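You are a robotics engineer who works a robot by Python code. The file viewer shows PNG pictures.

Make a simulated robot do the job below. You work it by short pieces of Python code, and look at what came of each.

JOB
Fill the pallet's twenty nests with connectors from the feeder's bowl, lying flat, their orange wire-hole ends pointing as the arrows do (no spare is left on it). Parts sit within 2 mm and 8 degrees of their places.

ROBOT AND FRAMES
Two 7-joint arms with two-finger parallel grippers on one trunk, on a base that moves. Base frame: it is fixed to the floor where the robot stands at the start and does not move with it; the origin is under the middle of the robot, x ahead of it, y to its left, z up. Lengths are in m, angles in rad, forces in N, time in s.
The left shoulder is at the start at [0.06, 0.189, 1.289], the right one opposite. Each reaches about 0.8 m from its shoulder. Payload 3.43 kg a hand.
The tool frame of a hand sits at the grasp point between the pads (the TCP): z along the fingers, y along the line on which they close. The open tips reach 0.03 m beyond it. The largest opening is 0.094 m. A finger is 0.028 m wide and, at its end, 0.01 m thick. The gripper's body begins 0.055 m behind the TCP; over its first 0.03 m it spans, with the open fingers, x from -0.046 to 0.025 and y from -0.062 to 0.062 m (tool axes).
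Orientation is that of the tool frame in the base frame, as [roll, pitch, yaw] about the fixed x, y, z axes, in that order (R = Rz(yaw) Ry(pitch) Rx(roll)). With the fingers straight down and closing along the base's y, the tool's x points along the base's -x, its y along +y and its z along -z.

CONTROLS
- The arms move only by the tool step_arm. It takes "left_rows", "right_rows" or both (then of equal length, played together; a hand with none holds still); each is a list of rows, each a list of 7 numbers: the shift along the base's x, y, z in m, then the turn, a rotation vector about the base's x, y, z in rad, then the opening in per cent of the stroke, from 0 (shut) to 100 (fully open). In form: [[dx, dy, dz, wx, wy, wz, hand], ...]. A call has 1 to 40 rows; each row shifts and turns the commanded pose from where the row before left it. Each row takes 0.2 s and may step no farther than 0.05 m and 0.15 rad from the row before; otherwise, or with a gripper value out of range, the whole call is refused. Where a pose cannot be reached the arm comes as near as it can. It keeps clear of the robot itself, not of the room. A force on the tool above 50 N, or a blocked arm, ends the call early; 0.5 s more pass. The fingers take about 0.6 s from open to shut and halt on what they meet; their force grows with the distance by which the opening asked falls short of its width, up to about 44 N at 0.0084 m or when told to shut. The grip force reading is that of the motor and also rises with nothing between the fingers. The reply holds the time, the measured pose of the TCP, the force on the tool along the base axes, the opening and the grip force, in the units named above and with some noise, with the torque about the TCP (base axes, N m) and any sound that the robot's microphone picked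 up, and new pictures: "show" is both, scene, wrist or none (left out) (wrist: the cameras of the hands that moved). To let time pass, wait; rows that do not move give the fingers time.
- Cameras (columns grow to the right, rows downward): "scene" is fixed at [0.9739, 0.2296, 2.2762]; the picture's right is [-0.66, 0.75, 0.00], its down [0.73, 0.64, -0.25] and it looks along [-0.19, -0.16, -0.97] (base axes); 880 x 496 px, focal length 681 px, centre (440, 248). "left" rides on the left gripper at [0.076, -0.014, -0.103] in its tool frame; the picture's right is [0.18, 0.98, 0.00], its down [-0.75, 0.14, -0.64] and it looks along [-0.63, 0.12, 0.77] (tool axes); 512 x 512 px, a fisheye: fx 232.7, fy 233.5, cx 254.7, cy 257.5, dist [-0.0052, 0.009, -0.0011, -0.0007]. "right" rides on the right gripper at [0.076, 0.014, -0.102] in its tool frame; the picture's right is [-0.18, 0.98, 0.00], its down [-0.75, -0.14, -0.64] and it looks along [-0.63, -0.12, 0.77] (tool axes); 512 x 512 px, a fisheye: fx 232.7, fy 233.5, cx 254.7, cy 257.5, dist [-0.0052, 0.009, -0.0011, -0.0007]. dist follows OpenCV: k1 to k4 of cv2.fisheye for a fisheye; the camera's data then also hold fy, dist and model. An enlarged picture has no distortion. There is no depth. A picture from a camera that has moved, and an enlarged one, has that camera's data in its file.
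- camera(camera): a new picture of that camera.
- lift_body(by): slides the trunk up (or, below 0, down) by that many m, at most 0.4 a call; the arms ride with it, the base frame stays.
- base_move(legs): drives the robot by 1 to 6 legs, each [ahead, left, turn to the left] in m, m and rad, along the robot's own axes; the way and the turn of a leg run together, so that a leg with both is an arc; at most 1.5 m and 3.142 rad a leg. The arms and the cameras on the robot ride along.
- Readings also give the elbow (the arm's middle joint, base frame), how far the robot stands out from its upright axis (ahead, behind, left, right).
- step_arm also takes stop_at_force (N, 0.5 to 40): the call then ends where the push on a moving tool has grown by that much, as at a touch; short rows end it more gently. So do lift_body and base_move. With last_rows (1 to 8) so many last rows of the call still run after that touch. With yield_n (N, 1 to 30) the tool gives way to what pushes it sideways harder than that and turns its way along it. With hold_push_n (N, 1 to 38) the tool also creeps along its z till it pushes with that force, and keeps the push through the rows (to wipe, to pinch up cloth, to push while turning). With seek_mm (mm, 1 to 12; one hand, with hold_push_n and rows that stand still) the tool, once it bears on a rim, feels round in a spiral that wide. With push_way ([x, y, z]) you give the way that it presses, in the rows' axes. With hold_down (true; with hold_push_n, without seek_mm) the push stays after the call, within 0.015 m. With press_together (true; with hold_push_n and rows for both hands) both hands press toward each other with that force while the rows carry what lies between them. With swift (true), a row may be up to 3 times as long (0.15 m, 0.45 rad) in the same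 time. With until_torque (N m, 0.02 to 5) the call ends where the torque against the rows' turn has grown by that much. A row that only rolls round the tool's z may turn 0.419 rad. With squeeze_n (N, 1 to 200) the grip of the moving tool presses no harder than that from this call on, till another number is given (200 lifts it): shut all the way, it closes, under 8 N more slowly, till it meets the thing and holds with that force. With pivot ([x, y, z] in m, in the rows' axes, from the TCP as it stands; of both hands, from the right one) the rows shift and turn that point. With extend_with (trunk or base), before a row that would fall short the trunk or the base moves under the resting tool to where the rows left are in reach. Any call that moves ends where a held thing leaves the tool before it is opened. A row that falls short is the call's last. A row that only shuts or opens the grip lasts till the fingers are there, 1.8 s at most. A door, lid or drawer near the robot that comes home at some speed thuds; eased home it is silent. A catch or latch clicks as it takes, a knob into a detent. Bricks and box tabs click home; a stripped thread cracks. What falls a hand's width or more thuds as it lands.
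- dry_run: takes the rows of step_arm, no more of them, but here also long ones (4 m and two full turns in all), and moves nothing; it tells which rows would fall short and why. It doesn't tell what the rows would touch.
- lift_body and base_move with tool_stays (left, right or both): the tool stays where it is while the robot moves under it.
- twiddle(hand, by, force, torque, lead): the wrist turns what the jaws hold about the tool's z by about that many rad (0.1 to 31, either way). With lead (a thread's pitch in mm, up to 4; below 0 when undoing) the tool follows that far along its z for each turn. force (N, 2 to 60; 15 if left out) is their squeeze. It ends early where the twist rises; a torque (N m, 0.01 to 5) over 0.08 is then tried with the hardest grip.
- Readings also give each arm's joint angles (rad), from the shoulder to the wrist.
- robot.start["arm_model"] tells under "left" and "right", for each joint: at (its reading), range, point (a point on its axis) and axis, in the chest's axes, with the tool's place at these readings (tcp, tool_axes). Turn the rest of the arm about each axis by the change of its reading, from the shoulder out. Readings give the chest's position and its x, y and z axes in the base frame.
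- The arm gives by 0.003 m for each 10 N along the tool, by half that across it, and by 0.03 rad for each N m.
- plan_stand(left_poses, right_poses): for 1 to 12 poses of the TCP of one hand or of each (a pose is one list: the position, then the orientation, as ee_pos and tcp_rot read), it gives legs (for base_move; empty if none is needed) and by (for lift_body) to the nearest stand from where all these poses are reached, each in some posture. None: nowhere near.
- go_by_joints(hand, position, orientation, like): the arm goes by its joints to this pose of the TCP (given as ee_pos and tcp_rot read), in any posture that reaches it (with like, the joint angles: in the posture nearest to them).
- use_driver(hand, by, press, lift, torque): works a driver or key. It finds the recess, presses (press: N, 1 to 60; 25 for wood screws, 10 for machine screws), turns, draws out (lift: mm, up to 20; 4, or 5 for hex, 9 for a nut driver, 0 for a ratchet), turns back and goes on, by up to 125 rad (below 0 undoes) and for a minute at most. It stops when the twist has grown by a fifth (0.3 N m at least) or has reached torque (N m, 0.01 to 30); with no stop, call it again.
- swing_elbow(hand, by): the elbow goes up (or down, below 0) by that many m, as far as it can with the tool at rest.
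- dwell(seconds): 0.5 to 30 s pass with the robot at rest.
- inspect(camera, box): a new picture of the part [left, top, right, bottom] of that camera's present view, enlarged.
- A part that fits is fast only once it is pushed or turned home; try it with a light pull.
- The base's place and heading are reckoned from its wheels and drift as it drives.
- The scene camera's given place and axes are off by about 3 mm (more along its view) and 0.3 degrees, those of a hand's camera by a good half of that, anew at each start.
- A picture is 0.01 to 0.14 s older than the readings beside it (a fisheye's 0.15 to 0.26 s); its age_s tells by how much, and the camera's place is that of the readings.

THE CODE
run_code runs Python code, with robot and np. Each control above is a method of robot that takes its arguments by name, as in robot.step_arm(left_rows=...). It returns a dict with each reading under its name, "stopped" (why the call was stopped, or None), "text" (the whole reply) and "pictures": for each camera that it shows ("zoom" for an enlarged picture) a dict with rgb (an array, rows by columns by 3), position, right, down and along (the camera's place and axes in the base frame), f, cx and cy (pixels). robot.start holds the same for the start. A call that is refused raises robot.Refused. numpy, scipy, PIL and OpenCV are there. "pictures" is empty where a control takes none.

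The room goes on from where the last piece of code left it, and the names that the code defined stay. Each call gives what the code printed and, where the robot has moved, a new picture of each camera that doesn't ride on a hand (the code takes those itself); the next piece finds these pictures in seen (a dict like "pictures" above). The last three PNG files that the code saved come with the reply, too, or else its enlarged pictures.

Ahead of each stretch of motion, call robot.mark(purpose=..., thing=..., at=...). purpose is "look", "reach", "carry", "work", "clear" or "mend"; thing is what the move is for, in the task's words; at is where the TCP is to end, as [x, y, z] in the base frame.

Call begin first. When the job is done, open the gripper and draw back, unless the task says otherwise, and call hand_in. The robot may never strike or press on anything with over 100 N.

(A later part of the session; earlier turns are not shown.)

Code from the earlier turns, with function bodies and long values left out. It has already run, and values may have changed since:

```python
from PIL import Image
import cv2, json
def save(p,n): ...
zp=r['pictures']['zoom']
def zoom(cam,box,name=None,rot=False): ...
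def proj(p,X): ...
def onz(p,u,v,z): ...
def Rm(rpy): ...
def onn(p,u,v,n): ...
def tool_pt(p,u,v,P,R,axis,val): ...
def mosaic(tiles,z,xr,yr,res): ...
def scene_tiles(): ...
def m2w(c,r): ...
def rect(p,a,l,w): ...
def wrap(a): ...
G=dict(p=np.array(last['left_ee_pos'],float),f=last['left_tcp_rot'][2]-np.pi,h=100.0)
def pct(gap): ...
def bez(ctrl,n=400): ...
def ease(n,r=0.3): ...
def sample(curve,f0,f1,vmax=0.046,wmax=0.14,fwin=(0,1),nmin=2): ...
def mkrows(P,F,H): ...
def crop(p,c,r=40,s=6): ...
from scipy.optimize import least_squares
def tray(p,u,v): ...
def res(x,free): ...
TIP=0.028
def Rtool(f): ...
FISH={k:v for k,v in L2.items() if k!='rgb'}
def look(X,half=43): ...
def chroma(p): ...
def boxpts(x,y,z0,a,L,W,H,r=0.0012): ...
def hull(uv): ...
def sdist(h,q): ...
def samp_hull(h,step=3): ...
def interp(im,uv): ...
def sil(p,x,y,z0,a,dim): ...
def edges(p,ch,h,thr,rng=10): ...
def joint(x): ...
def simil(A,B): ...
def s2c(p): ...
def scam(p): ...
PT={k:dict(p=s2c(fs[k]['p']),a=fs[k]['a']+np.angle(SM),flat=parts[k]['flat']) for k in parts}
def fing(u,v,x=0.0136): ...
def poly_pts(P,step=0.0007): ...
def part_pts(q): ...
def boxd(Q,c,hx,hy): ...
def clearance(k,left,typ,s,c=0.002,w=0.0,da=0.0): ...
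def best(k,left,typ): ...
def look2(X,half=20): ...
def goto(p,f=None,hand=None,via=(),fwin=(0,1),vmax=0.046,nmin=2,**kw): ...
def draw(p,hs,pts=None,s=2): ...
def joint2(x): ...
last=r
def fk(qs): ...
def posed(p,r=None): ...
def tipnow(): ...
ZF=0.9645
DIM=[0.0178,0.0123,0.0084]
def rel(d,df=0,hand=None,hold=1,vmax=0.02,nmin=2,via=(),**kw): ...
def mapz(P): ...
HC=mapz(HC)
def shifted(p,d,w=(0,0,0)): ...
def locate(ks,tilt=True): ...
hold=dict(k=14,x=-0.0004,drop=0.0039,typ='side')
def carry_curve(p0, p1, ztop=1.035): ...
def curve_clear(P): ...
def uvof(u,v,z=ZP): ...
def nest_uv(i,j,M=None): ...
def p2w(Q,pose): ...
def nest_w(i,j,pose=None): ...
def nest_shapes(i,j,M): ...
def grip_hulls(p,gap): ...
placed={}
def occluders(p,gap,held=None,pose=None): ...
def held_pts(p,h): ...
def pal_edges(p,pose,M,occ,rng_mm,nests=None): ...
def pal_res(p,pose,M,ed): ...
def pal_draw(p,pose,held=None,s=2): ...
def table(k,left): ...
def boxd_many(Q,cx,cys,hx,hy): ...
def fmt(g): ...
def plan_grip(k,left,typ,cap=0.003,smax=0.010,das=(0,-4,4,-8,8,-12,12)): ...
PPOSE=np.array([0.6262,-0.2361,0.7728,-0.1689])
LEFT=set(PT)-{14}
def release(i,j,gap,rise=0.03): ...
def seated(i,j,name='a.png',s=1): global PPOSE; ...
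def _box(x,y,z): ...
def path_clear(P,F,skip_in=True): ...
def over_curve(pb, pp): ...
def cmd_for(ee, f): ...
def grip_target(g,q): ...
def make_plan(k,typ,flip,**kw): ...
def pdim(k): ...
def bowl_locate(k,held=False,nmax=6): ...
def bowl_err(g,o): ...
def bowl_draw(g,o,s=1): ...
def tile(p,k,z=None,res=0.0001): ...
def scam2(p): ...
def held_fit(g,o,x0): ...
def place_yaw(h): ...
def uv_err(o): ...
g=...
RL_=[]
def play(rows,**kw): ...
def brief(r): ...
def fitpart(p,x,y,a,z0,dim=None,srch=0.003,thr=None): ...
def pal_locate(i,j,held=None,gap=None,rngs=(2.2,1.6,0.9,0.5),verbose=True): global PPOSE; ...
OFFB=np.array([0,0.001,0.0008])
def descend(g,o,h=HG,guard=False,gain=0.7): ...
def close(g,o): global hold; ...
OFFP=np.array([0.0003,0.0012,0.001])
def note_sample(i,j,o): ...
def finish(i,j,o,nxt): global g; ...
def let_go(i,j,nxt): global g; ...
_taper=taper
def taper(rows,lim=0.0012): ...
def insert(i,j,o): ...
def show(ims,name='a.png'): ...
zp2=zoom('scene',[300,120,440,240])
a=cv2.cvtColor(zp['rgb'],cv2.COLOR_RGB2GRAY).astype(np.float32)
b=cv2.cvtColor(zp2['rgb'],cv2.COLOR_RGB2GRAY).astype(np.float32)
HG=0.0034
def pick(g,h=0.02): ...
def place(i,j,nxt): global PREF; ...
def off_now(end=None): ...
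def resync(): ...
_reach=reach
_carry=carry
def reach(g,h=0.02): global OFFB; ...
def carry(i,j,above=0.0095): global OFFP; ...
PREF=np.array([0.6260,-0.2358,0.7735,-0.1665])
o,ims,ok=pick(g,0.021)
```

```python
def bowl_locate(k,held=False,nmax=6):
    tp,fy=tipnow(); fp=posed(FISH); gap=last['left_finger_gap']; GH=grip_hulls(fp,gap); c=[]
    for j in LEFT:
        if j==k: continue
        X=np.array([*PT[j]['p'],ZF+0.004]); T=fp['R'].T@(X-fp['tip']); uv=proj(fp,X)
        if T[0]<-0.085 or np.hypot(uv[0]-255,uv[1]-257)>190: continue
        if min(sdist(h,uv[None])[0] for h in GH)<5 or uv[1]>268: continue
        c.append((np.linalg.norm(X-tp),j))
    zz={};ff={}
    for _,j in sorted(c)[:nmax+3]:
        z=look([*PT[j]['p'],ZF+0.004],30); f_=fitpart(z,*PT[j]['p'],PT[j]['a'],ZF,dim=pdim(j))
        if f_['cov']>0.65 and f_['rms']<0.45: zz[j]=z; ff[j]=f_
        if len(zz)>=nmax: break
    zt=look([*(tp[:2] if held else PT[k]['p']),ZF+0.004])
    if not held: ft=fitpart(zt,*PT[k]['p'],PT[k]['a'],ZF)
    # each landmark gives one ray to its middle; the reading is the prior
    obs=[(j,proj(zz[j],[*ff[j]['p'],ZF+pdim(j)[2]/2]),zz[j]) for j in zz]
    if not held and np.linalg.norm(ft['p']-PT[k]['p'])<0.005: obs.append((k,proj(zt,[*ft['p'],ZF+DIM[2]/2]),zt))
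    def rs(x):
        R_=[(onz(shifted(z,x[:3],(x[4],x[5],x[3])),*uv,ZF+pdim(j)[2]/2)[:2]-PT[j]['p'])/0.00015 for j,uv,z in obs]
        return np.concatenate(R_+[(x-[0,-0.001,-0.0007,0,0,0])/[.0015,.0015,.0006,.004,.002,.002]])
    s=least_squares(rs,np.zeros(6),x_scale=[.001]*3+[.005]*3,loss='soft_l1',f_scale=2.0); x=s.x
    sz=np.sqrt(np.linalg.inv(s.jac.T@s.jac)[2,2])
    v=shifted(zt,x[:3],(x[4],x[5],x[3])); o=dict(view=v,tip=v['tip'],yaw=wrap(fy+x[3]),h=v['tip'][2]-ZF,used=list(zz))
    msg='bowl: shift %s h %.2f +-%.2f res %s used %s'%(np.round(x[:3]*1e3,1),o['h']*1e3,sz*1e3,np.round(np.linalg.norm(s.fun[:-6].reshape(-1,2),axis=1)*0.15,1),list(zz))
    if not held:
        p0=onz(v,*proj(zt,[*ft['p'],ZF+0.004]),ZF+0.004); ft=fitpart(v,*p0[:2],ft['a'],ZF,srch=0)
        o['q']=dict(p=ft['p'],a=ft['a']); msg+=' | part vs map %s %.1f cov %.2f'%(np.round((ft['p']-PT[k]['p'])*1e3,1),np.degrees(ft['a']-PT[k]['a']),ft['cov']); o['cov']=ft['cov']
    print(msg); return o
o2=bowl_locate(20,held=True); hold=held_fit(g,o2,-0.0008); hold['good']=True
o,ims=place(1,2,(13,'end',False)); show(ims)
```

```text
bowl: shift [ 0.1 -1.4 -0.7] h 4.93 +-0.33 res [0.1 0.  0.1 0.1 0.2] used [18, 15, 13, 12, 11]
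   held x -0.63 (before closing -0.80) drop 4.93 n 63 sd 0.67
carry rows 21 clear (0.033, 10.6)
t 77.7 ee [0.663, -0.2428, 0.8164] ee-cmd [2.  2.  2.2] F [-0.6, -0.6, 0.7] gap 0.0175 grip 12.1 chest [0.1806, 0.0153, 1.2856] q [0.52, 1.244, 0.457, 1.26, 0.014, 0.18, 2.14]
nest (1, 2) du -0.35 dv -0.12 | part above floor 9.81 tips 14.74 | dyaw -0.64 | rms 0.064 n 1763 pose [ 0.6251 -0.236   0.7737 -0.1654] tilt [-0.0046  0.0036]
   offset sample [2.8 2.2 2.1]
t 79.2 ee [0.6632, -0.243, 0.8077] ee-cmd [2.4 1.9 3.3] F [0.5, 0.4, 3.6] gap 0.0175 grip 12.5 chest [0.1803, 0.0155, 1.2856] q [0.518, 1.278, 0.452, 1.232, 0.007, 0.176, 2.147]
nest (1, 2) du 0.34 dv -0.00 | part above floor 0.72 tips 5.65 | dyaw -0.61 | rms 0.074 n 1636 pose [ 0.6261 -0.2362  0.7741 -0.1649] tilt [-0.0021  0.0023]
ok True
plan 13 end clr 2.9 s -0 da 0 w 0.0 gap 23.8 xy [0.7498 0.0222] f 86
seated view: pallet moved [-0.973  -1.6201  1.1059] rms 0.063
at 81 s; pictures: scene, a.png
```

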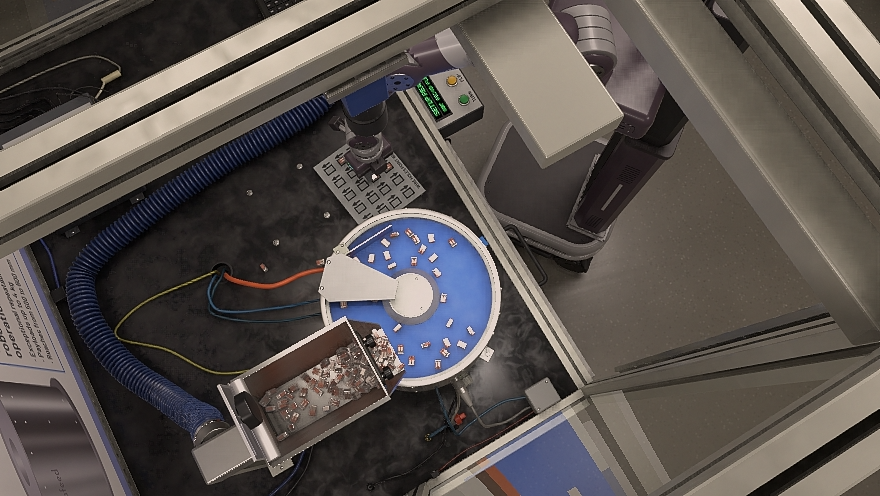

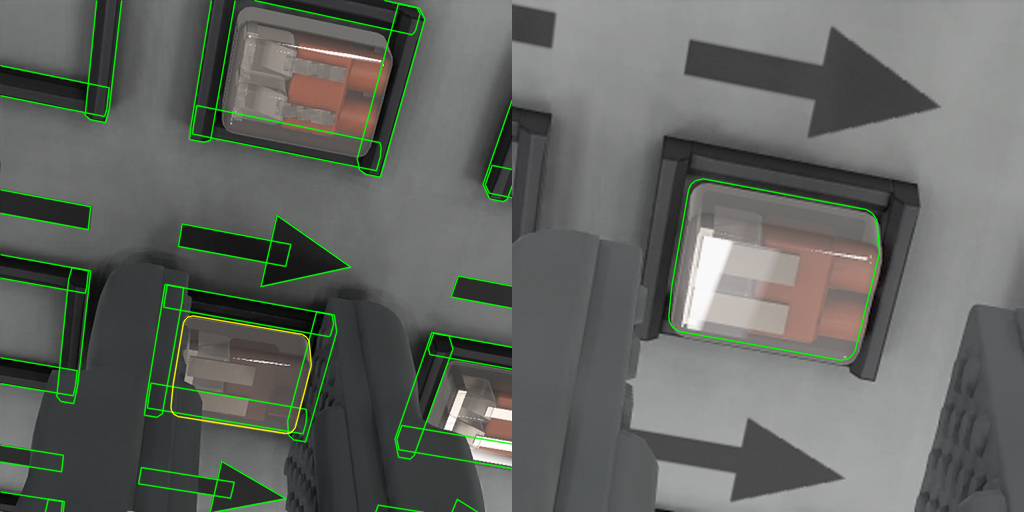

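```python
def place_yaw(h): return PPOSE[3]+(0 if h['typ']=='side' else np.pi/2)
_carry0=_carry
def carry(i,j,above=0.0095):
    global PPOSE
    PPOSE=PREF.copy(); off=off_now()+[0,-0.0002,-0.0005]
    f=place_yaw(hold); c=nest_w(i,j); e=np.array([np.cos(f),np.sin(f),0])
    ee=c+e*hold['x']+[0,0,above+hold['drop']+TIP]; tgt=ee-off
    P,F=sample(over_curve(G['p'],tgt),G['f'],f-np.radians(0.4),fwin=(0.07,0.9)); cl=path_clear(P+off,F); print('carry rows',len(P)-1,'clear',cl); assert cl[0]>0.004
    robot.mark(purpose='carry',thing='connector to its nest in the pallet',at=[float(x) for x in ee-[0,0,above-0.0015]])
    r=play(taper(mkrows(P,F,0.0))); brief(r); return r
HG=0.0037
def cycle(i,j,nxt,h=0.02):
    global o
    o,ims,ok=pick(g,h)
    if ok:
        o,ims2=place(i,j,nxt); ims=ims+ims2
    else: print('PICK NOT OK')
    show(ims); return ok and o.get('ok',False)
print(cycle(2,4,(15,'end',True)))
```

```text
reach rows 14 clear (0.0459, 10.0)
t 84.0 ee [0.7503, 0.0236, 1.0147] ee-cmd [2.2 2.9 3.9] F [0.6, 0.1, 0.1] gap 0.0242 grip 0.0 chest [0.1827, 0.0168, 1.2865] q [1.272, 0.641, 0.398, 1.766, -0.002, 0.335, 1.492]
bowl: shift [-0.2 -0.6 -0.8] h 21.40 +-0.24 res [0.1 0.1 0.1 0.  0.  0.  0.1] used [7, 12, 4, 5, 3, 2] | part vs map [-0.1 -0. ] -0.6 cov 1.00
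   err fwd -0.82 left 0.28 yaw -1.27
   err fwd -0.82 left 0.28 yaw -1.27
t 85.4 ee [0.7518, 0.0228, 0.9957] ee-cmd [3.9 2.6 2.6] F [0.8, 0.8, 0.5] gap 0.0242 grip 0.1 chest [0.1829, 0.0168, 1.2865] q [1.269, 0.695, 0.41, 1.73, -0.003, 0.311, 1.477]
bowl: shift [-0.5 -0.1 -0.9] h 2.35 +-0.21 res [0.1 0.  0.  0.1 0.  0.1 0.1] used [7, 12, 4, 5, 3, 2] | part vs map [-0.  -0.1] -0.6 cov 1.00
   err fwd -0.74 left 1.34 yaw -0.06
   height corrected
t 86.5 ee [0.751, 0.0228, 0.9965] ee-cmd [3.1 2.6 2.3] F [0.0, -0.7, -0.5] gap 0.0174 grip 14.5 chest [0.1828, 0.0168, 1.2865] q [1.272, 0.693, 0.408, 1.73, -0.003, 0.318, 1.475]
bowl: shift [ 0.5 -0.  -1. ] h 2.97 +-0.23 res [0.1 0.  0.  0.1 0.1 0.1] used [7, 12, 4, 5, 3, 2]
   held x 0.34 (before closing 0.74) drop 2.97 n 63 sd 0.78
carry rows 14 clear (0.0172, 14.0)
t 90.0 ee [0.7109, -0.1703, 0.813] ee-cmd [2.9 0.5 1. ] F [-0.3, 0.1, 1.0] gap 0.0174 grip 13.5 chest [0.1812, 0.016, 1.2862] q [0.747, 1.257, 0.445, 1.272, 0.016, 0.171, 1.904]
nest (2, 4) du -0.94 dv 1.15 | part above floor 8.38 tips 11.35 | dyaw -0.23 | rms 0.056 n 1473 pose [ 0.6256 -0.2362  0.7737 -0.1673] tilt [-0.0085  0.0048]
   offset sample [3.  1.  0.8]
t 91.2 ee [0.711, -0.1692, 0.8077] ee-cmd [3.4 0.8 2. ] F [0.0, 1.5, 0.1] gap 0.0174 grip 13.7 chest [0.1812, 0.016, 1.2862] q [0.749, 1.272, 0.445, 1.262, 0.016, 0.168, 1.902]
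nest (2, 4) du -0.03 dv 0.17 | part above floor 3.62 tips 6.59 | dyaw -0.22 | rms 0.066 n 1388 pose [ 0.6265 -0.2362  0.7731 -0.167 ] tilt [-0.0069  0.0048]
ok True
plan 15 end clr 3.0 s 4 da 0 w 0.0 gap 23.8 xy [0.7632 0.0481] f -13
seated view: pallet moved [-0.7816  1.4739  2.6015] rms 0.057
True
at 93 s; pictures: scene, a.png
```

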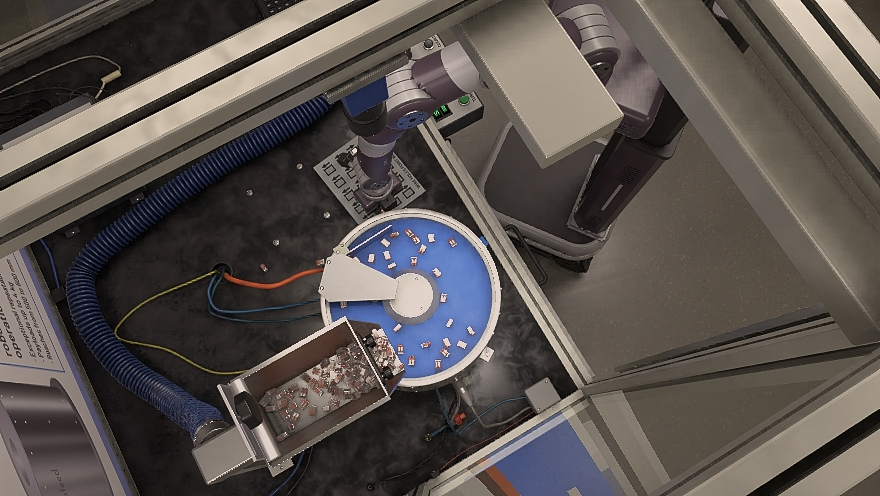

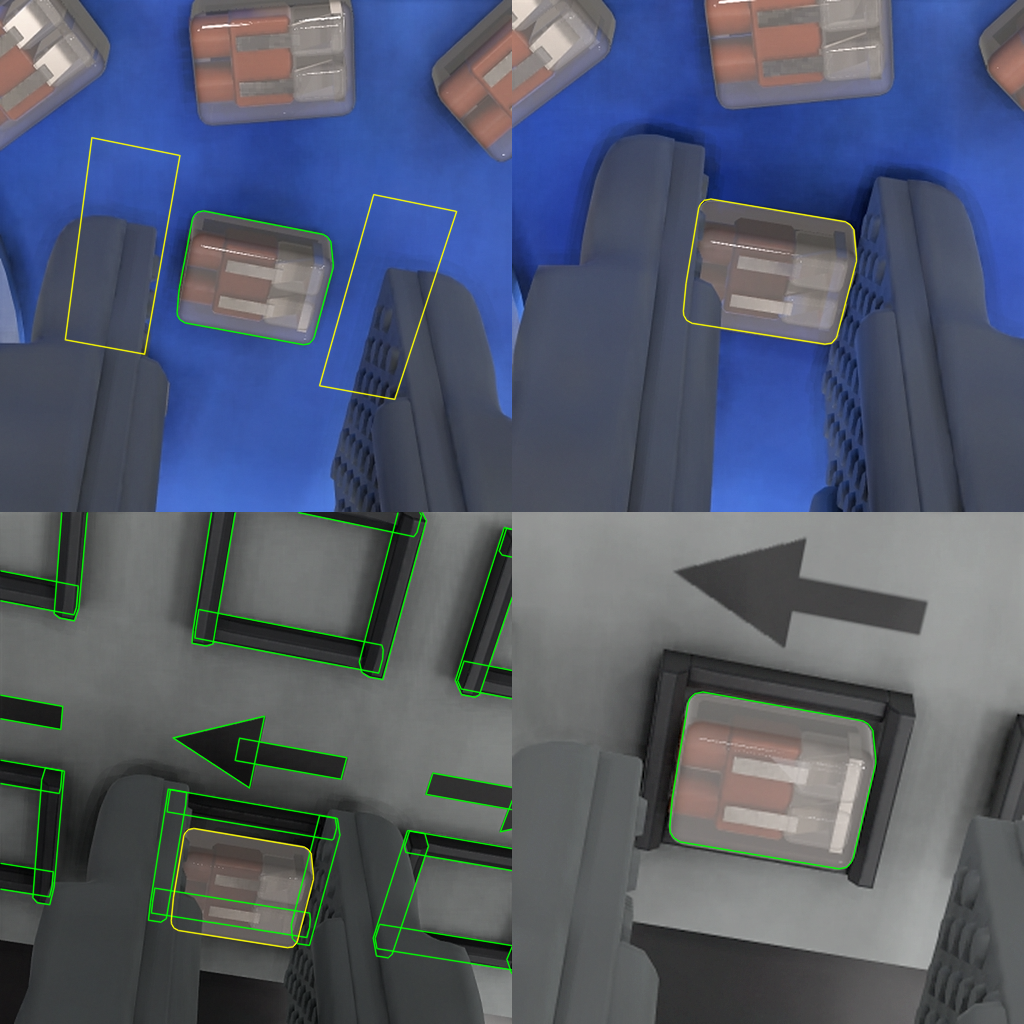

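```python
def zbias(): return 0.6*float((np.array(last['left_ee_pos'])-G['p']-off_now())[2])
_descend=descend
def descend(g,o,h=None,guard=False,gain=0.7):
    return _descend(g,o,(HG if h is None else h)+zbias(),guard,gain)
def insert(i,j,o):
    for it in range(2):
        e=uv_err(o); above=-o['d'][2]; d=o['d']; dy=float(o['dyaw']) if abs(o['dyaw'])>np.radians(0.8) else 0.0
        if np.abs(e).max()<0.0014 and above<0.0125: break
        dz=min(0.0,0.0066-above); k=0.65
        r=play([[float(d[0]*k*a),float(d[1]*k*a),float(dz*b),0.,0,dy*a,0] for a,b in((.45,.45),(.35,.35),(.2,.2),(0,0),(0,0))]); brief(r)
        o=pal_locate(i,j,hold)
    d=o['d']; dz=-(o['tiph']-max(0.0047,hold['drop']))+zbias(); n=max(2,int(np.ceil(abs(dz)/0.0025)))
    dy=float(o['dyaw']) if abs(o['dyaw'])>np.radians(0.8) else 0.0
    wl=[0.6,0.4]+[0]*(n-2)
    rows=[[float(d[0]*0.6*a),float(d[1]*0.6*a),float(dz/n),0.,0,dy*a,0] for a in wl]+[[0.,0,0,0,0,0,0]]*2
    r=play(rows,stop_at_force=12)
    if r['stopped']: resync()
    brief(r); o=pal_locate(i,j,hold); e=uv_err(o)
    o['ok']=bool(np.abs(e).max()<0.001 and o['tiph']<max(0.0068,hold['drop']+0.0025)); return o
HG=0.0038
print(cycle(1,3,(18,'end',True),0.022))
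```

```text
reach rows 18 clear (0.0199, 0.0)
t 97.1 ee [0.7619, 0.0504, 1.0137] ee-cmd [1.2 3.1 1. ] F [-0.1, 0.1, 0.0] gap 0.0243 grip 0.1 chest [0.181, 0.0162, 1.2857] q [1.342, 0.648, 0.429, 1.682, -0.007, 0.38, -0.295]
bowl: shift [ 1.1 -0.6 -0.2] h 21.01 +-0.24 res [0.1 0.2 0.1 0.1 0.  0.1 0.1] used [12, 7, 5, 4, 3, 11] | part vs map [-0.1  0. ] -0.4 cov 0.88
   err fwd 0.44 left -1.61 yaw -1.01
   err fwd 0.44 left -1.61 yaw -1.01
t 98.4 ee [0.7612, 0.0496, 0.997] ee-cmd [0.5 3.4 2.3] F [0.4, 0.8, 0.2] gap 0.0243 grip 0.1 chest [0.181, 0.0161, 1.2857] q [1.339, 0.688, 0.445, 1.662, -0.009, 0.347, -0.304]
bowl: shift [ 0.3 -0.9 -1.2] h 3.32 +-0.23 res [0.2 0.1 0.  0.1 0.1 0.  0.2] used [12, 7, 5, 4, 3, 2] | part vs map [-0.   0.1] 0.5 cov 0.74
   err fwd 1.77 left -0.21 yaw 0.71
t 99.4 ee [0.7622, 0.0489, 0.9962] ee-cmd [1.5 2.7 1.5] F [0.5, -0.7, 0.7] gap 0.0172 grip 13.7 chest [0.181, 0.0161, 1.2857] q [1.335, 0.689, 0.443, 1.66, -0.017, 0.349, -0.293]
bowl: shift [-0.4  0.  -0.6] h 3.08 +-0.27 res [0.2 0.1 0.1 0.1 0.1 0.1] used [12, 7, 5, 4, 3, 2]
   held x -5.82 (before closing -5.78) drop 3.08 n 42 sd 1.38
carry rows 19 clear (0.0357, 8.7)
t 103.9 ee [0.6695, -0.2101, 0.8145] ee-cmd [2.7 0.2 2. ] F [-0.3, 0.2, -0.3] gap 0.0172 grip 14.1 chest [0.181, 0.0153, 1.2883] q [0.599, 1.244, 0.463, 1.319, 0.038, 0.119, 2.026]
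nest (1, 3) du 0.10 dv 0.61 | part above floor 9.68 tips 12.76 | dyaw 0.02 | rms 0.065 n 1768 pose [ 0.6264 -0.237   0.7737 -0.1669] tilt [-0.0051  0.0024]
t 105.3 ee [0.6693, -0.2078, 0.807] ee-cmd [2.4 2.1 2.6] F [0.2, -1.0, 1.9] gap 0.0172 grip 14.0 chest [0.1808, 0.0155, 1.2883] q [0.602, 1.267, 0.461, 1.3, 0.033, 0.113, 2.028]
nest (1, 3) du 0.25 dv -0.72 | part above floor 2.50 tips 5.58 | dyaw 0.03 | rms 0.070 n 1592 pose [ 0.6262 -0.236   0.7734 -0.1666] tilt [-0.004   0.0007]
ok True
plan 18 end clr 3.0 s 8 da 0 w 0.0 gap 23.8 xy [0.7912 0.0969] f -54
seated view: pallet moved [ 0.9588 -0.4031  0.669 ] rms 0.058
True
at 107 s; pictures: scene, a.png
```

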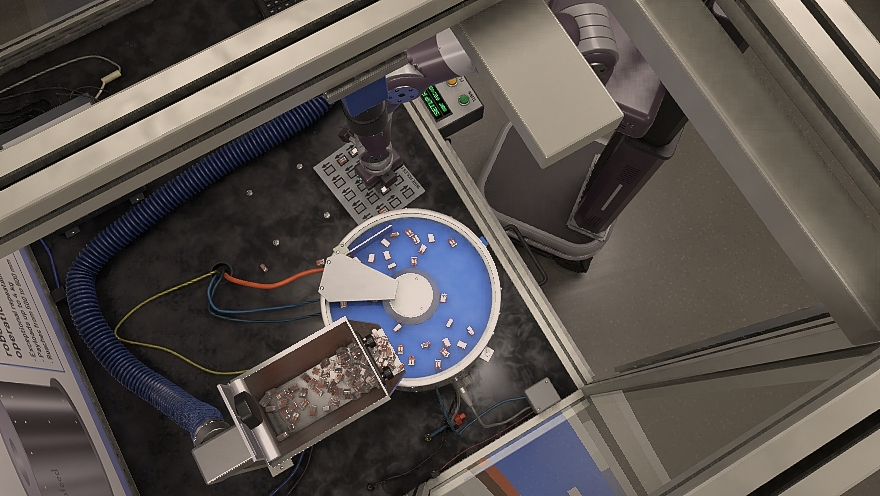

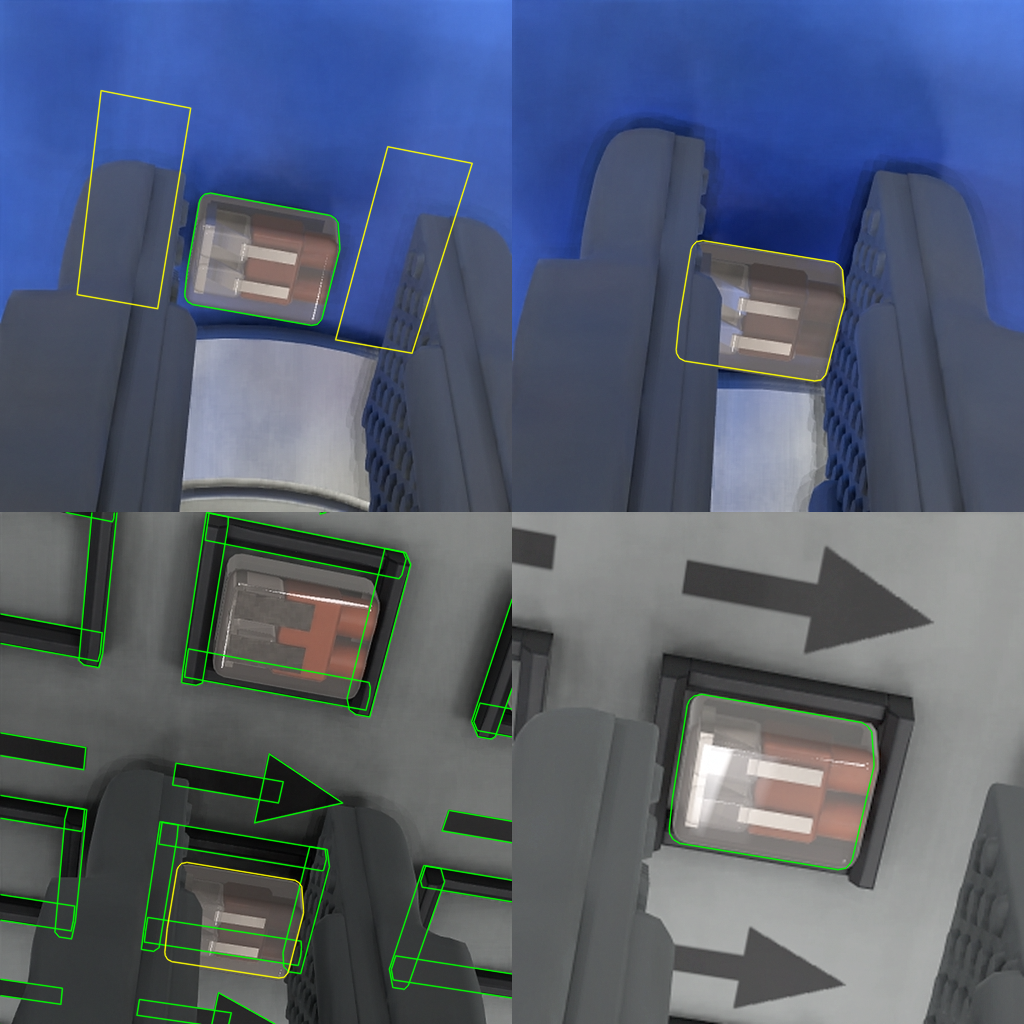

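```python
g['s']=0.007
print(cycle(0,4,(24,'side',True),0.022))
```

```text
reach rows 26 clear (0.0301, 12.6)
t 112.9 ee [0.7916, 0.0998, 1.0149] ee-cmd [1.7 4.8 2. ] F [0.1, -0.5, -1.3] gap 0.0244 grip 0.0 chest [0.1812, 0.0167, 1.289] q [1.454, 0.742, 0.368, 1.557, -0.002, 0.469, -1.121]
bowl: shift [-0.8 -1.4 -0.5] h 21.90 +-0.15 res [0.2 0.  0.2 0.2 0.3 0.1 0. ] used [21, 22, 23, 24, 26, 12] | part vs map [-0.  0.] -0.6 cov 0.62
   err fwd 2.42 left -0.60 yaw -1.50
   err fwd 2.42 left -0.60 yaw -1.50
t 114.3 ee [0.7941, 0.0966, 0.9966] ee-cmd [3.6 3.2 2. ] F [-0.2, -0.2, -0.7] gap 0.0244 grip 0.0 chest [0.1812, 0.0166, 1.289] q [1.447, 0.789, 0.379, 1.527, -0.002, 0.447, -1.143]
bowl: shift [-2.2 -0.4 -0.3] h 3.83 +-0.11 res [0.2 0.  0.2 0.1 0.2 0.  0.2] used [21, 22, 23, 24, 25, 5] | part vs map [0.1 0.1] -0.4 cov 0.49
   err fwd -0.05 left -0.06 yaw 0.11
t 115.3 ee [0.7944, 0.0963, 0.9964] ee-cmd [3.9 2.9 1.8] F [-0.1, -0.6, 0.6] gap 0.0172 grip 12.6 chest [0.1813, 0.0166, 1.289] q [1.443, 0.787, 0.38, 1.529, -0.012, 0.44, -1.133]
bowl: shift [-2.2 -0.7 -0.2] h 3.72 +-0.11 res [0.3 0.1 0.1 0.2 0.1 0.1] used [21, 22, 23, 24, 25, 5]
   held x -7.12 (before closing -6.95) drop 3.72 n 34 sd 0.18
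carry rows 28 clear (0.0277, 13.9)
t 121.6 ee [0.6387, -0.1623, 0.8159] ee-cmd [3.  4.  2.8] F [0.2, -0.1, 0.6] gap 0.0172 grip 12.3 chest [0.1814, 0.015, 1.289] q [0.653, 1.044, 0.81, 1.279, 0.257, 0.012, 1.756]
nest (0, 4) du 1.36 dv -0.70 | part above floor 10.16 tips 13.86 | dyaw -0.28 | rms 0.057 n 994 pose [ 0.6275 -0.2351  0.774  -0.1692] tilt [-0.0038  0.0023]
t 123.0 ee [0.6381, -0.1641, 0.808] ee-cmd [1.6 2.8 3.7] F [1.4, -0.2, 0.5] gap 0.0172 grip 12.3 chest [0.1816, 0.0149, 1.289] q [0.651, 1.075, 0.801, 1.257, 0.258, 0.01, 1.756]
nest (0, 4) du 0.33 dv 0.37 | part above floor 2.96 tips 6.66 | dyaw -0.29 | rms 0.071 n 913 pose [ 0.6261 -0.2357  0.7733 -0.1692] tilt [-0.004  0.002]
ok True
plan 24 side clr 2.1 s 1 da 0 w -0.4 gap 17.6 xy [0.8397 0.1753] f 107
seated view: pallet moved [0.8695 0.7932 2.5476] rms 0.055
True
at 125 s; pictures: scene, a.png
```

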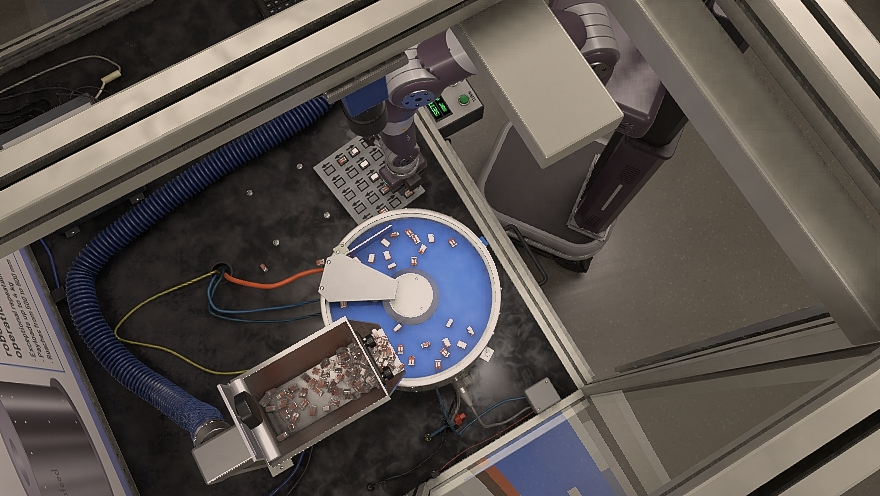

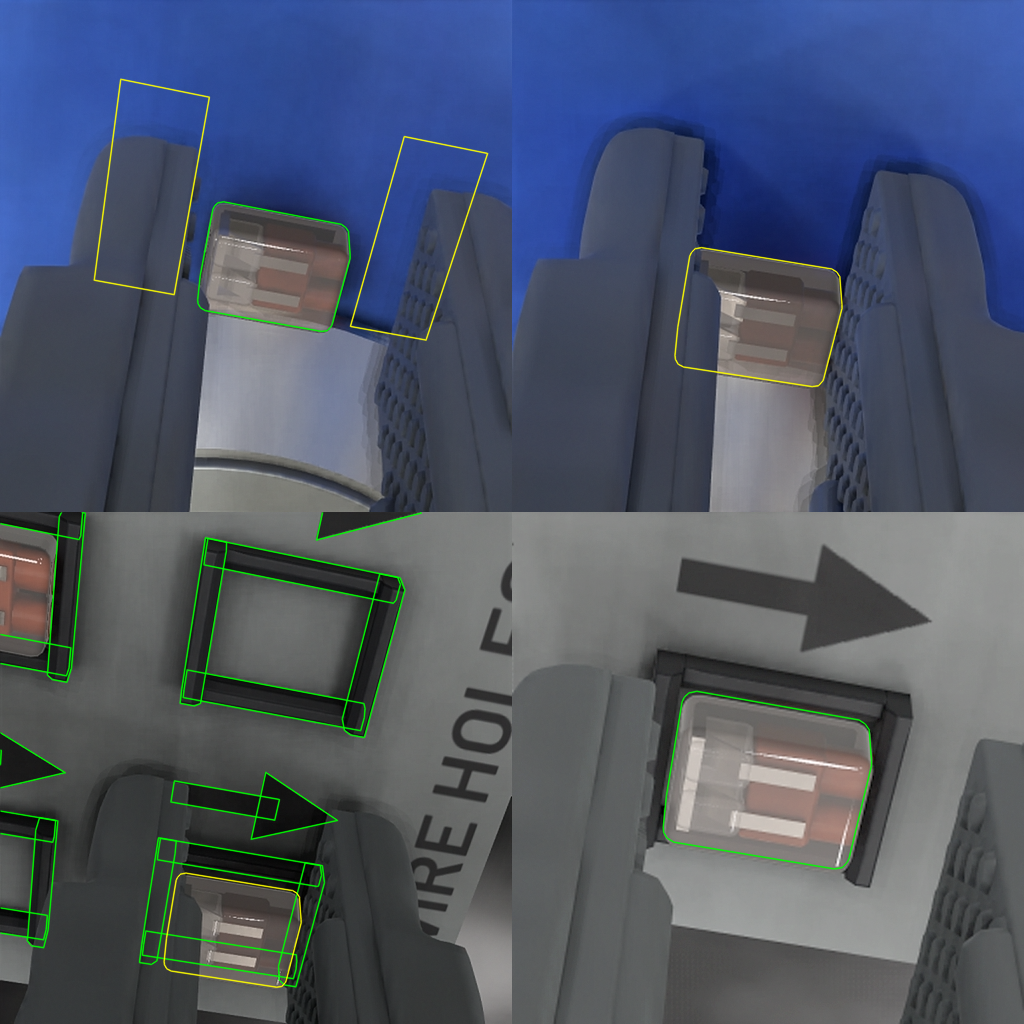

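```python
reach(g,0.029); o=bowl_locate(24); im0=bowl_draw(g,o); d,df=bowl_err(g,o)
L24=posed(robot.camera(camera='left')['pictures']['left']); Image.fromarray(L24['rgb']).resize((1024,1024),Image.LANCZOS).save('b.png')
zh24=posed(zoom('left',[0,110,130,290],'c.png'))
show([im0])
```

```text
reach rows 17 clear (0.0176, 7.2)
t 128.6 ee [0.8382, 0.1746, 1.0234] ee-cmd [0.9 1.6 3.7] F [-0.3, -0.2, -0.1] gap 0.0171 grip 0.0 chest [0.1824, 0.0173, 1.2898] q [1.587, 1.038, 0.01, 1.424, -0.01, 0.668, 1.56]
bowl: shift [ 0.2  0.2 -2. ] h 28.90 +-0.26 res [0.2 0.2 0.1 0.1 0.1 0.2 0.1] used [23, 25, 21, 27, 26, 28] | part vs map [-0.   0.1] 0.2 cov 0.75
   err fwd -0.01 left -1.53 yaw -0.50
at 129 s; pictures: scene, b.png, c.png, a.png
```

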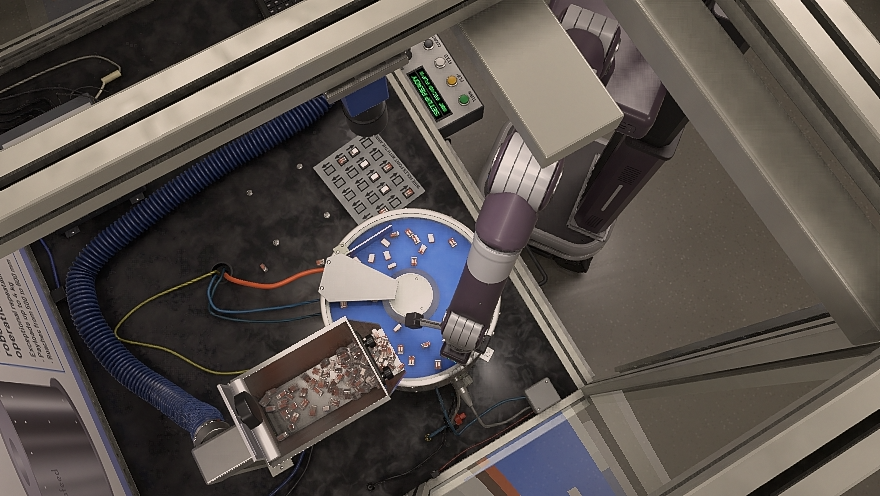

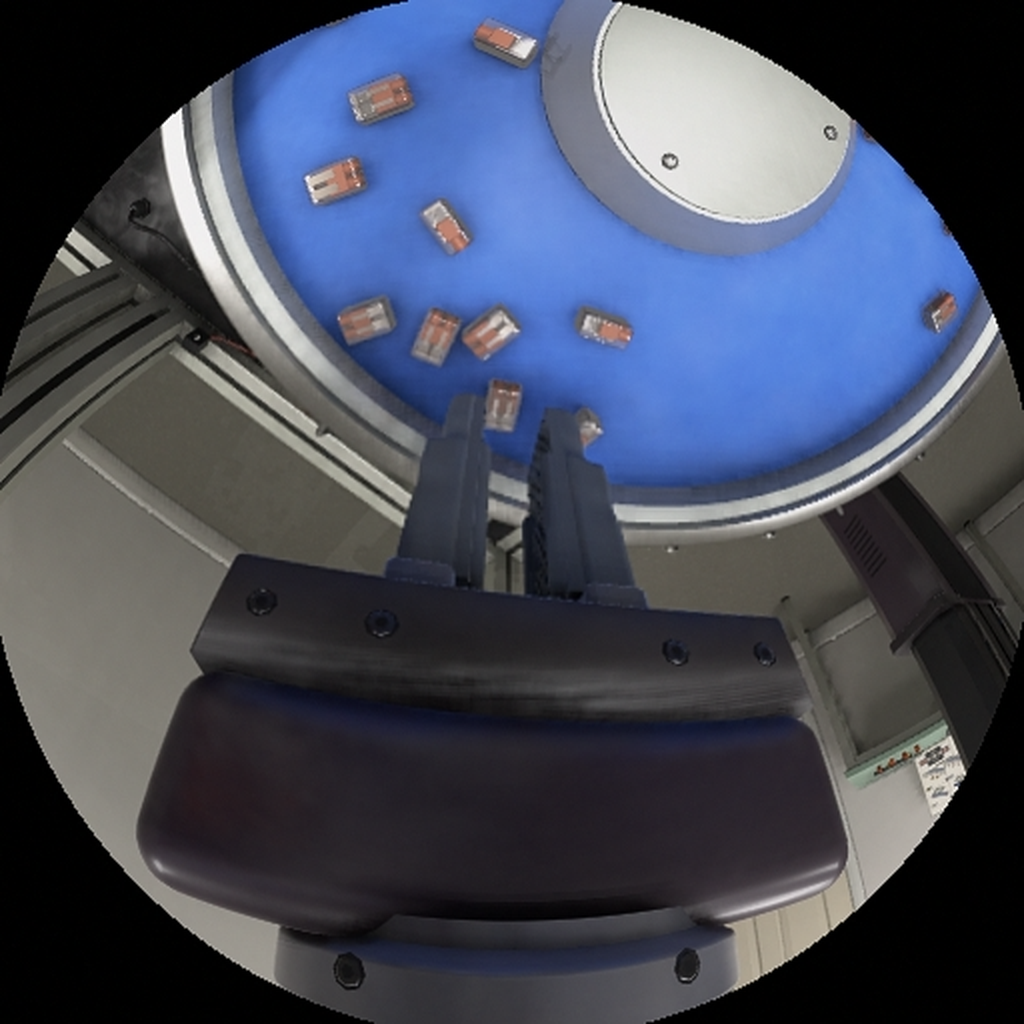

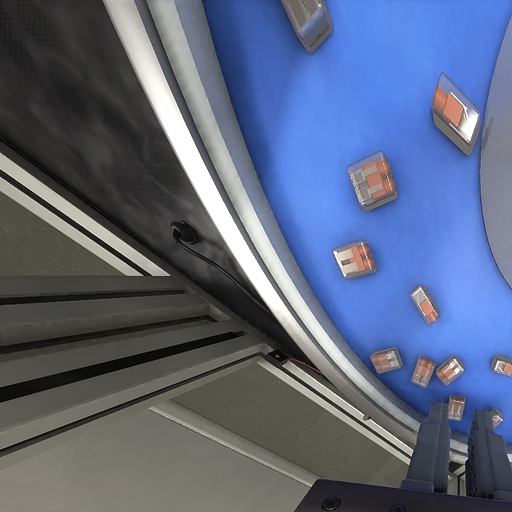

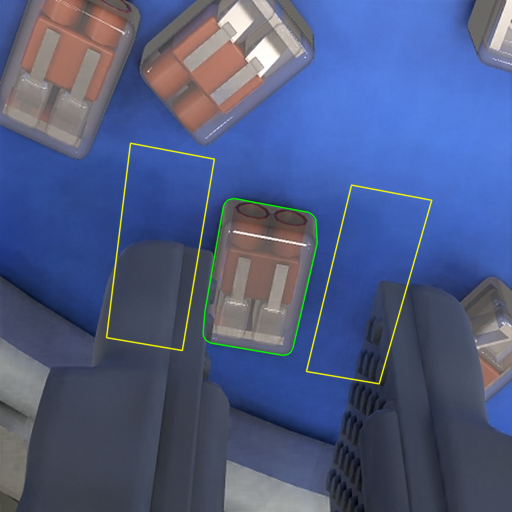

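```python
def pick_tight(g,o,tol=0.0011):
    k=g['k']; d,df=bowl_err(g,o); ims=[]
    if o['h']>0.016 and (np.linalg.norm(d)>0.0006 or o['h']>0.024):
        descend(g,o,0.0125,guard=False); o=bowl_locate(k); d,df=bowl_err(g,o)
    ims.append(bowl_draw(g,o))
    if np.linalg.norm(d)>0.0024 or last['left_wrist_force'][2]>2.5: return o,ims,False
    descend(g,o,guard=True,gain=0.6); o=bowl_locate(k); d,df=bowl_err(g,o)
    if not(np.linalg.norm(d)<0.0028 and o['h']<0.007 and last['left_wrist_force'][2]<2.5 and not last['stopped']): return o,ims+[bowl_draw(g,o)],False
    ims.append(close(g,o)); return o,ims,hold['good']
o,ims,ok=pick_tight(g,o); print(ok)
if ok:
    o,ims2=place(1,4,(23,'side',False)); ims+=ims2
show(ims)
```

```text
err fwd -0.01 left -1.53 yaw -0.50
   err fwd -0.01 left -1.53 yaw -0.50
t 129.9 ee [0.8412, 0.1765, 1.0071] ee-cmd [2.9 3.2 3.1] F [-0.5, -0.1, 0.1] gap 0.0171 grip 0.0 chest [0.1824, 0.0173, 1.2898] q [1.587, 1.075, 0.019, 1.4, -0.01, 0.649, 1.56]
bowl: shift [-1.7 -0.9 -1.3] h 13.34 +-0.26 res [0.2 0.2 0.  0.1 0.1 0.1] used [23, 25, 21, 27, 26] | part vs map [-0.1  0. ] 0.2 cov 0.70
   err fwd -0.39 left -0.14 yaw -0.57
   err fwd -0.39 left -0.14 yaw -0.57
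t 131.1 ee [0.8404, 0.1767, 0.9965] ee-cmd [1.9 3.6 1.8] F [-0.2, 0.4, 0.3] gap 0.0171 grip 0.0 chest [0.1824, 0.0173, 1.2898] q [1.588, 1.1, 0.023, 1.382, -0.01, 0.637, 1.559]
bowl: shift [-0.7 -0.4 -0.9] h 3.08 +-0.24 res [0.2 0.2 0.1 0.1 0.  0.1] used [23, 25, 21, 27, 26] | part vs map [-0.  0.] 0.3 cov 0.78
   err fwd -1.13 left 0.20 yaw -0.42
t 131.9 ee [0.8406, 0.1766, 0.9964] ee-cmd [2.1 3.5 1.7] F [-0.2, -0.1, 0.0] gap 0.0114 grip 16.8 chest [0.1825, 0.0173, 1.2898] q [1.59, 1.1, 0.024, 1.382, -0.002, 0.637, 1.55]
bowl: shift [-1.1  0.1 -0.9] h 3.05 +-0.27 res [0.2 0.2 0.1 0.  0. ] used [23, 25, 21, 27, 26]
   held x -0.53 (before closing 0.15) drop 3.05 n 26 sd 0.95
True
carry rows 24 clear (0.0126, 13.6)
t 137.4 ee [0.6791, -0.1631, 0.8146] ee-cmd [5.2 3.  2.6] F [-0.8, 0.3, -0.1] gap 0.0114 grip 16.1 chest [0.1815, 0.0168, 1.2907] q [0.712, 1.288, 0.347, 1.485, -0.155, 0.024, 0.536]
nest (1, 4) du 0.43 dv -0.35 | part above floor 9.07 tips 12.11 | dyaw -0.31 | rms 0.048 n 946 pose [ 0.6291 -0.2359  0.7745 -0.169 ] tilt [0.0061 0.005 ]
t 138.6 ee [0.6776, -0.1649, 0.8064] ee-cmd [3.5 1.4 1.8] F [0.0, 0.7, 1.8] gap 0.0114 grip 16.2 chest [0.1814, 0.0169, 1.2907] q [0.709, 1.307, 0.351, 1.459, -0.157, 0.024, 0.541]
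nest (1, 4) du 0.59 dv 0.72 | part above floor 2.58 tips 5.62 | dyaw -0.34 | rms 0.044 n 857 pose [ 0.6279 -0.2367  0.7728 -0.1696] tilt [0.0071 0.0046]
ok True
plan 23 side clr 2.8 s -9 da -12 w -0.1 gap 21.1 xy [0.8513 0.145 ] f 55
seated view: pallet moved [-0.3347 -0.4068  3.4163] rms 0.048
at 140 s; pictures: scene, a.png
```

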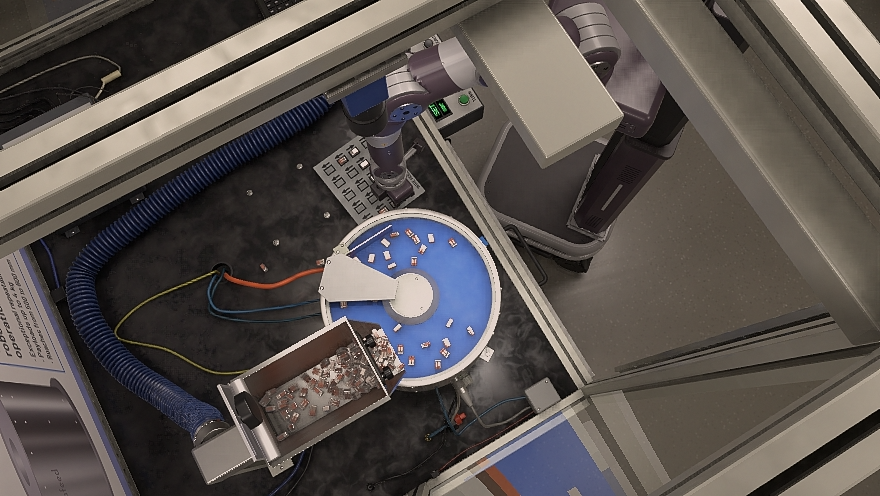

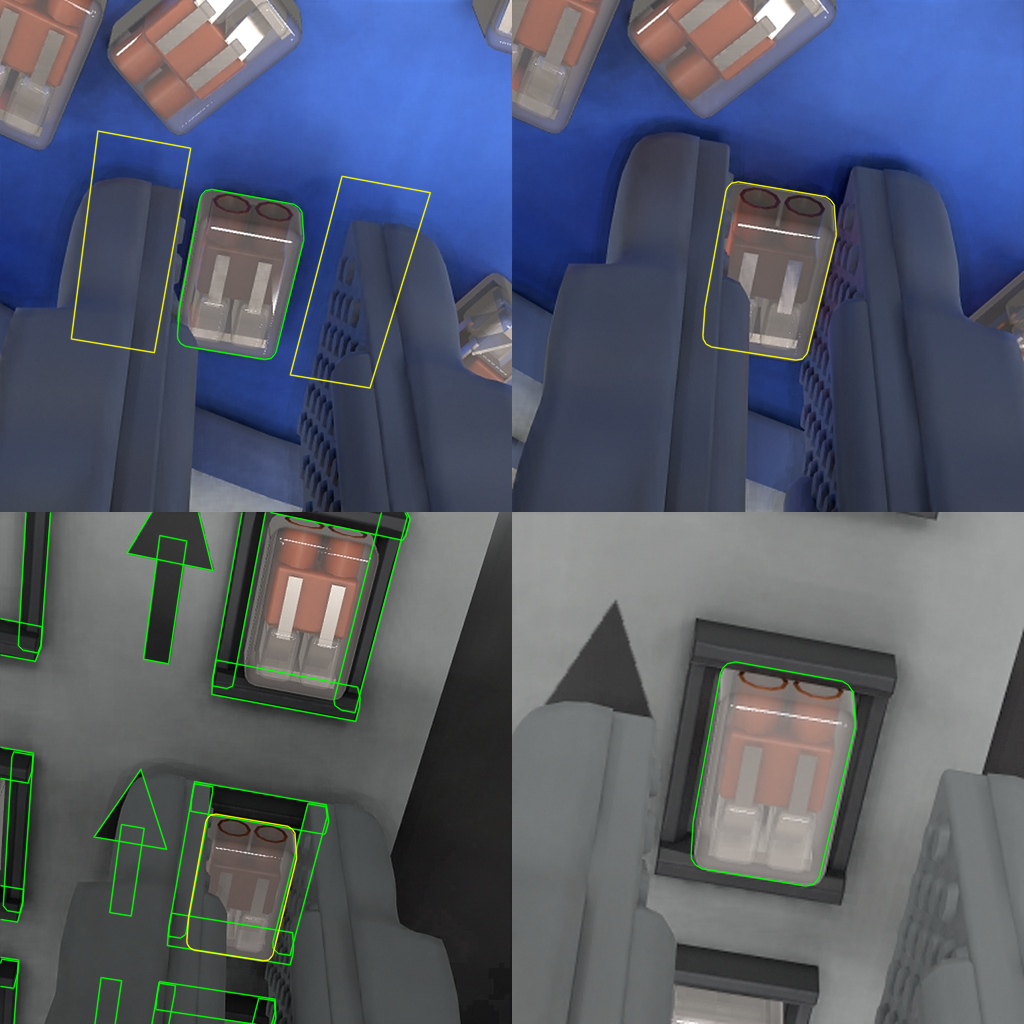

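```python
print('25 end',fmt(plan_grip(25,LEFT,'end')),'| da0',fmt(plan_grip(25,LEFT,'end',das=(0,))))
for das in ((0,),(-4,),(-8,),(-12,)): print('23 side',fmt(plan_grip(23,LEFT,'side',das=das)))
print('23 after 25',fmt(plan_grip(23,LEFT-{25},'side')))
EXTRA=[0.0]
def over_curve(pb,pp):
    rb=np.linalg.norm(pp[:2]-HC); out=(pp[:2]-HC)/rb; push=max(0,0.30-rb); x=EXTRA[0]
    c=np.array([*(pp[:2]+out*(push+0.015+x)),1.105+x]); d=np.array([*(pp[:2]+out*(push*0.45+x*0.3)),0.93+x])
    return bez([pb,[pb[0],pb[1],pb[2]+0.075],[(pb[0]+pp[0])/2,(pb[1]+pp[1])/2,1.095],c,d,pp])
def mid_clear(P,F):
    z=P[:,2]; keep=np.where(z>0.9)[0]; return path_clear(P[keep[0]:keep[-1]+1],F[keep[0]:keep[-1]+1])[0]
def best_path(pb,pp,f0,f1,off,back=False):
    for x in np.arange(0,0.081,0.01):
        EXTRA[0]=x; c=over_curve(pb,pp); P,F=sample(c[::-1] if back else c,f0,f1,fwin=(0.06,0.92))
        if mid_clear(P+off,F)>0.022: break
    cl=path_clear(P+off,F); print('rows',len(P)-1,'extra',x,'clear',cl,'mid',mid_clear(P+off,F)); assert cl[0]>0.004
    return P,F
def carry(i,j,above=0.0095):
    global PPOSE
    PPOSE=PREF.copy(); off=off_now()+[0,-0.0002,-0.0005]
    f=place_yaw(hold); c=nest_w(i,j); e=np.array([np.cos(f),np.sin(f),0])
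    ee=c+e*hold['x']+[0,0,above+hold['drop']+TIP]
    P,F=best_path(G['p'],ee-off,G['f'],f-np.radians(0.5),off)
    robot.mark(purpose='carry',thing='connector to its nest in the pallet',at=[float(x) for x in ee-[0,0,above-0.0015]])
    r=play(taper(mkrows(P,F,0.0))); brief(r); return r
def reach(g,h=0.02):
    off=off_now()+[-0.0004,-0.0004,-0.0007]; xy,f=grip_target(g,PT[g['k']])
    P,F=best_path(np.array([*xy,ZF+TIP+h])-off,G['p'],G['f'],f-np.radians(0.4),off,back=True)
    hh=pct(g['gap']); hh=G['h'] if abs(hh-G['h'])<1.1 else hh
    H=np.where(np.arange(len(P)-1)<2,G['h'],hh)
    robot.mark(purpose='reach',thing="connector in the feeder's bowl",at=[float(xy[0]),float(xy[1]),float(ZF+TIP+0.004)])
    r=play(taper(mkrows(P,F,H))); brief(r); return r
print(G['h']*0.94)
```

```text
25 end end clr -2.3 s 3 da 4 w -1.6 gap 26.1 | da0 end clr -2.6 s 3 da 0 w -1.7 gap 26.3
23 side side clr 0.6 s -9 da 0 w -2.6 gap 19.1
23 side side clr 1.5 s -9 da -4 w -1.9 gap 20.6
23 side side clr 2.1 s -9 da -8 w -1.1 gap 21.6
23 side side clr 2.8 s -9 da -12 w -0.1 gap 21.1
23 after 25 side clr 3.0 s -0 da 0 w 0.0 gap 18.3
21.05
at 140 s; pictures: none, as the robot has not moved
```

```python
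reach(g,0.021); o=bowl_locate(23); im0=bowl_draw(g,o); d,df=bowl_err(g,o)
L23=posed(robot.camera(camera='left')['pictures']['left']); Image.fromarray(L23['rgb']).resize((1024,1024),Image.LANCZOS).save('b.png')
zs23=scam2(zoom('scene',[340,310,480,400],'c.png'))
show([im0])
```

```text
rows 17 extra 0.02 clear (0.0277, 0.0) mid 0.0276
t 144.6 ee [0.8527, 0.1463, 1.0137] ee-cmd [3.5 3.6 1.7] F [-0.3, -0.4, 0.6] gap 0.0205 grip 0.1 chest [0.182, 0.0177, 1.2888] q [1.52, 1.021, 0.11, 1.335, -0.005, 0.679, 0.714]
bowl: shift [-1.2 -1.3 -1.1] h 20.08 +-0.17 res [0.1 0.2 0.1 0.1 0.1 0.1 0.1] used [21, 26, 22, 28, 29, 30] | part vs map [0.1 0.1] -0.2 cov 0.83
   err fwd -0.01 left -0.04 yaw -0.40
at 145 s; pictures: scene, b.png, c.png, a.png
```

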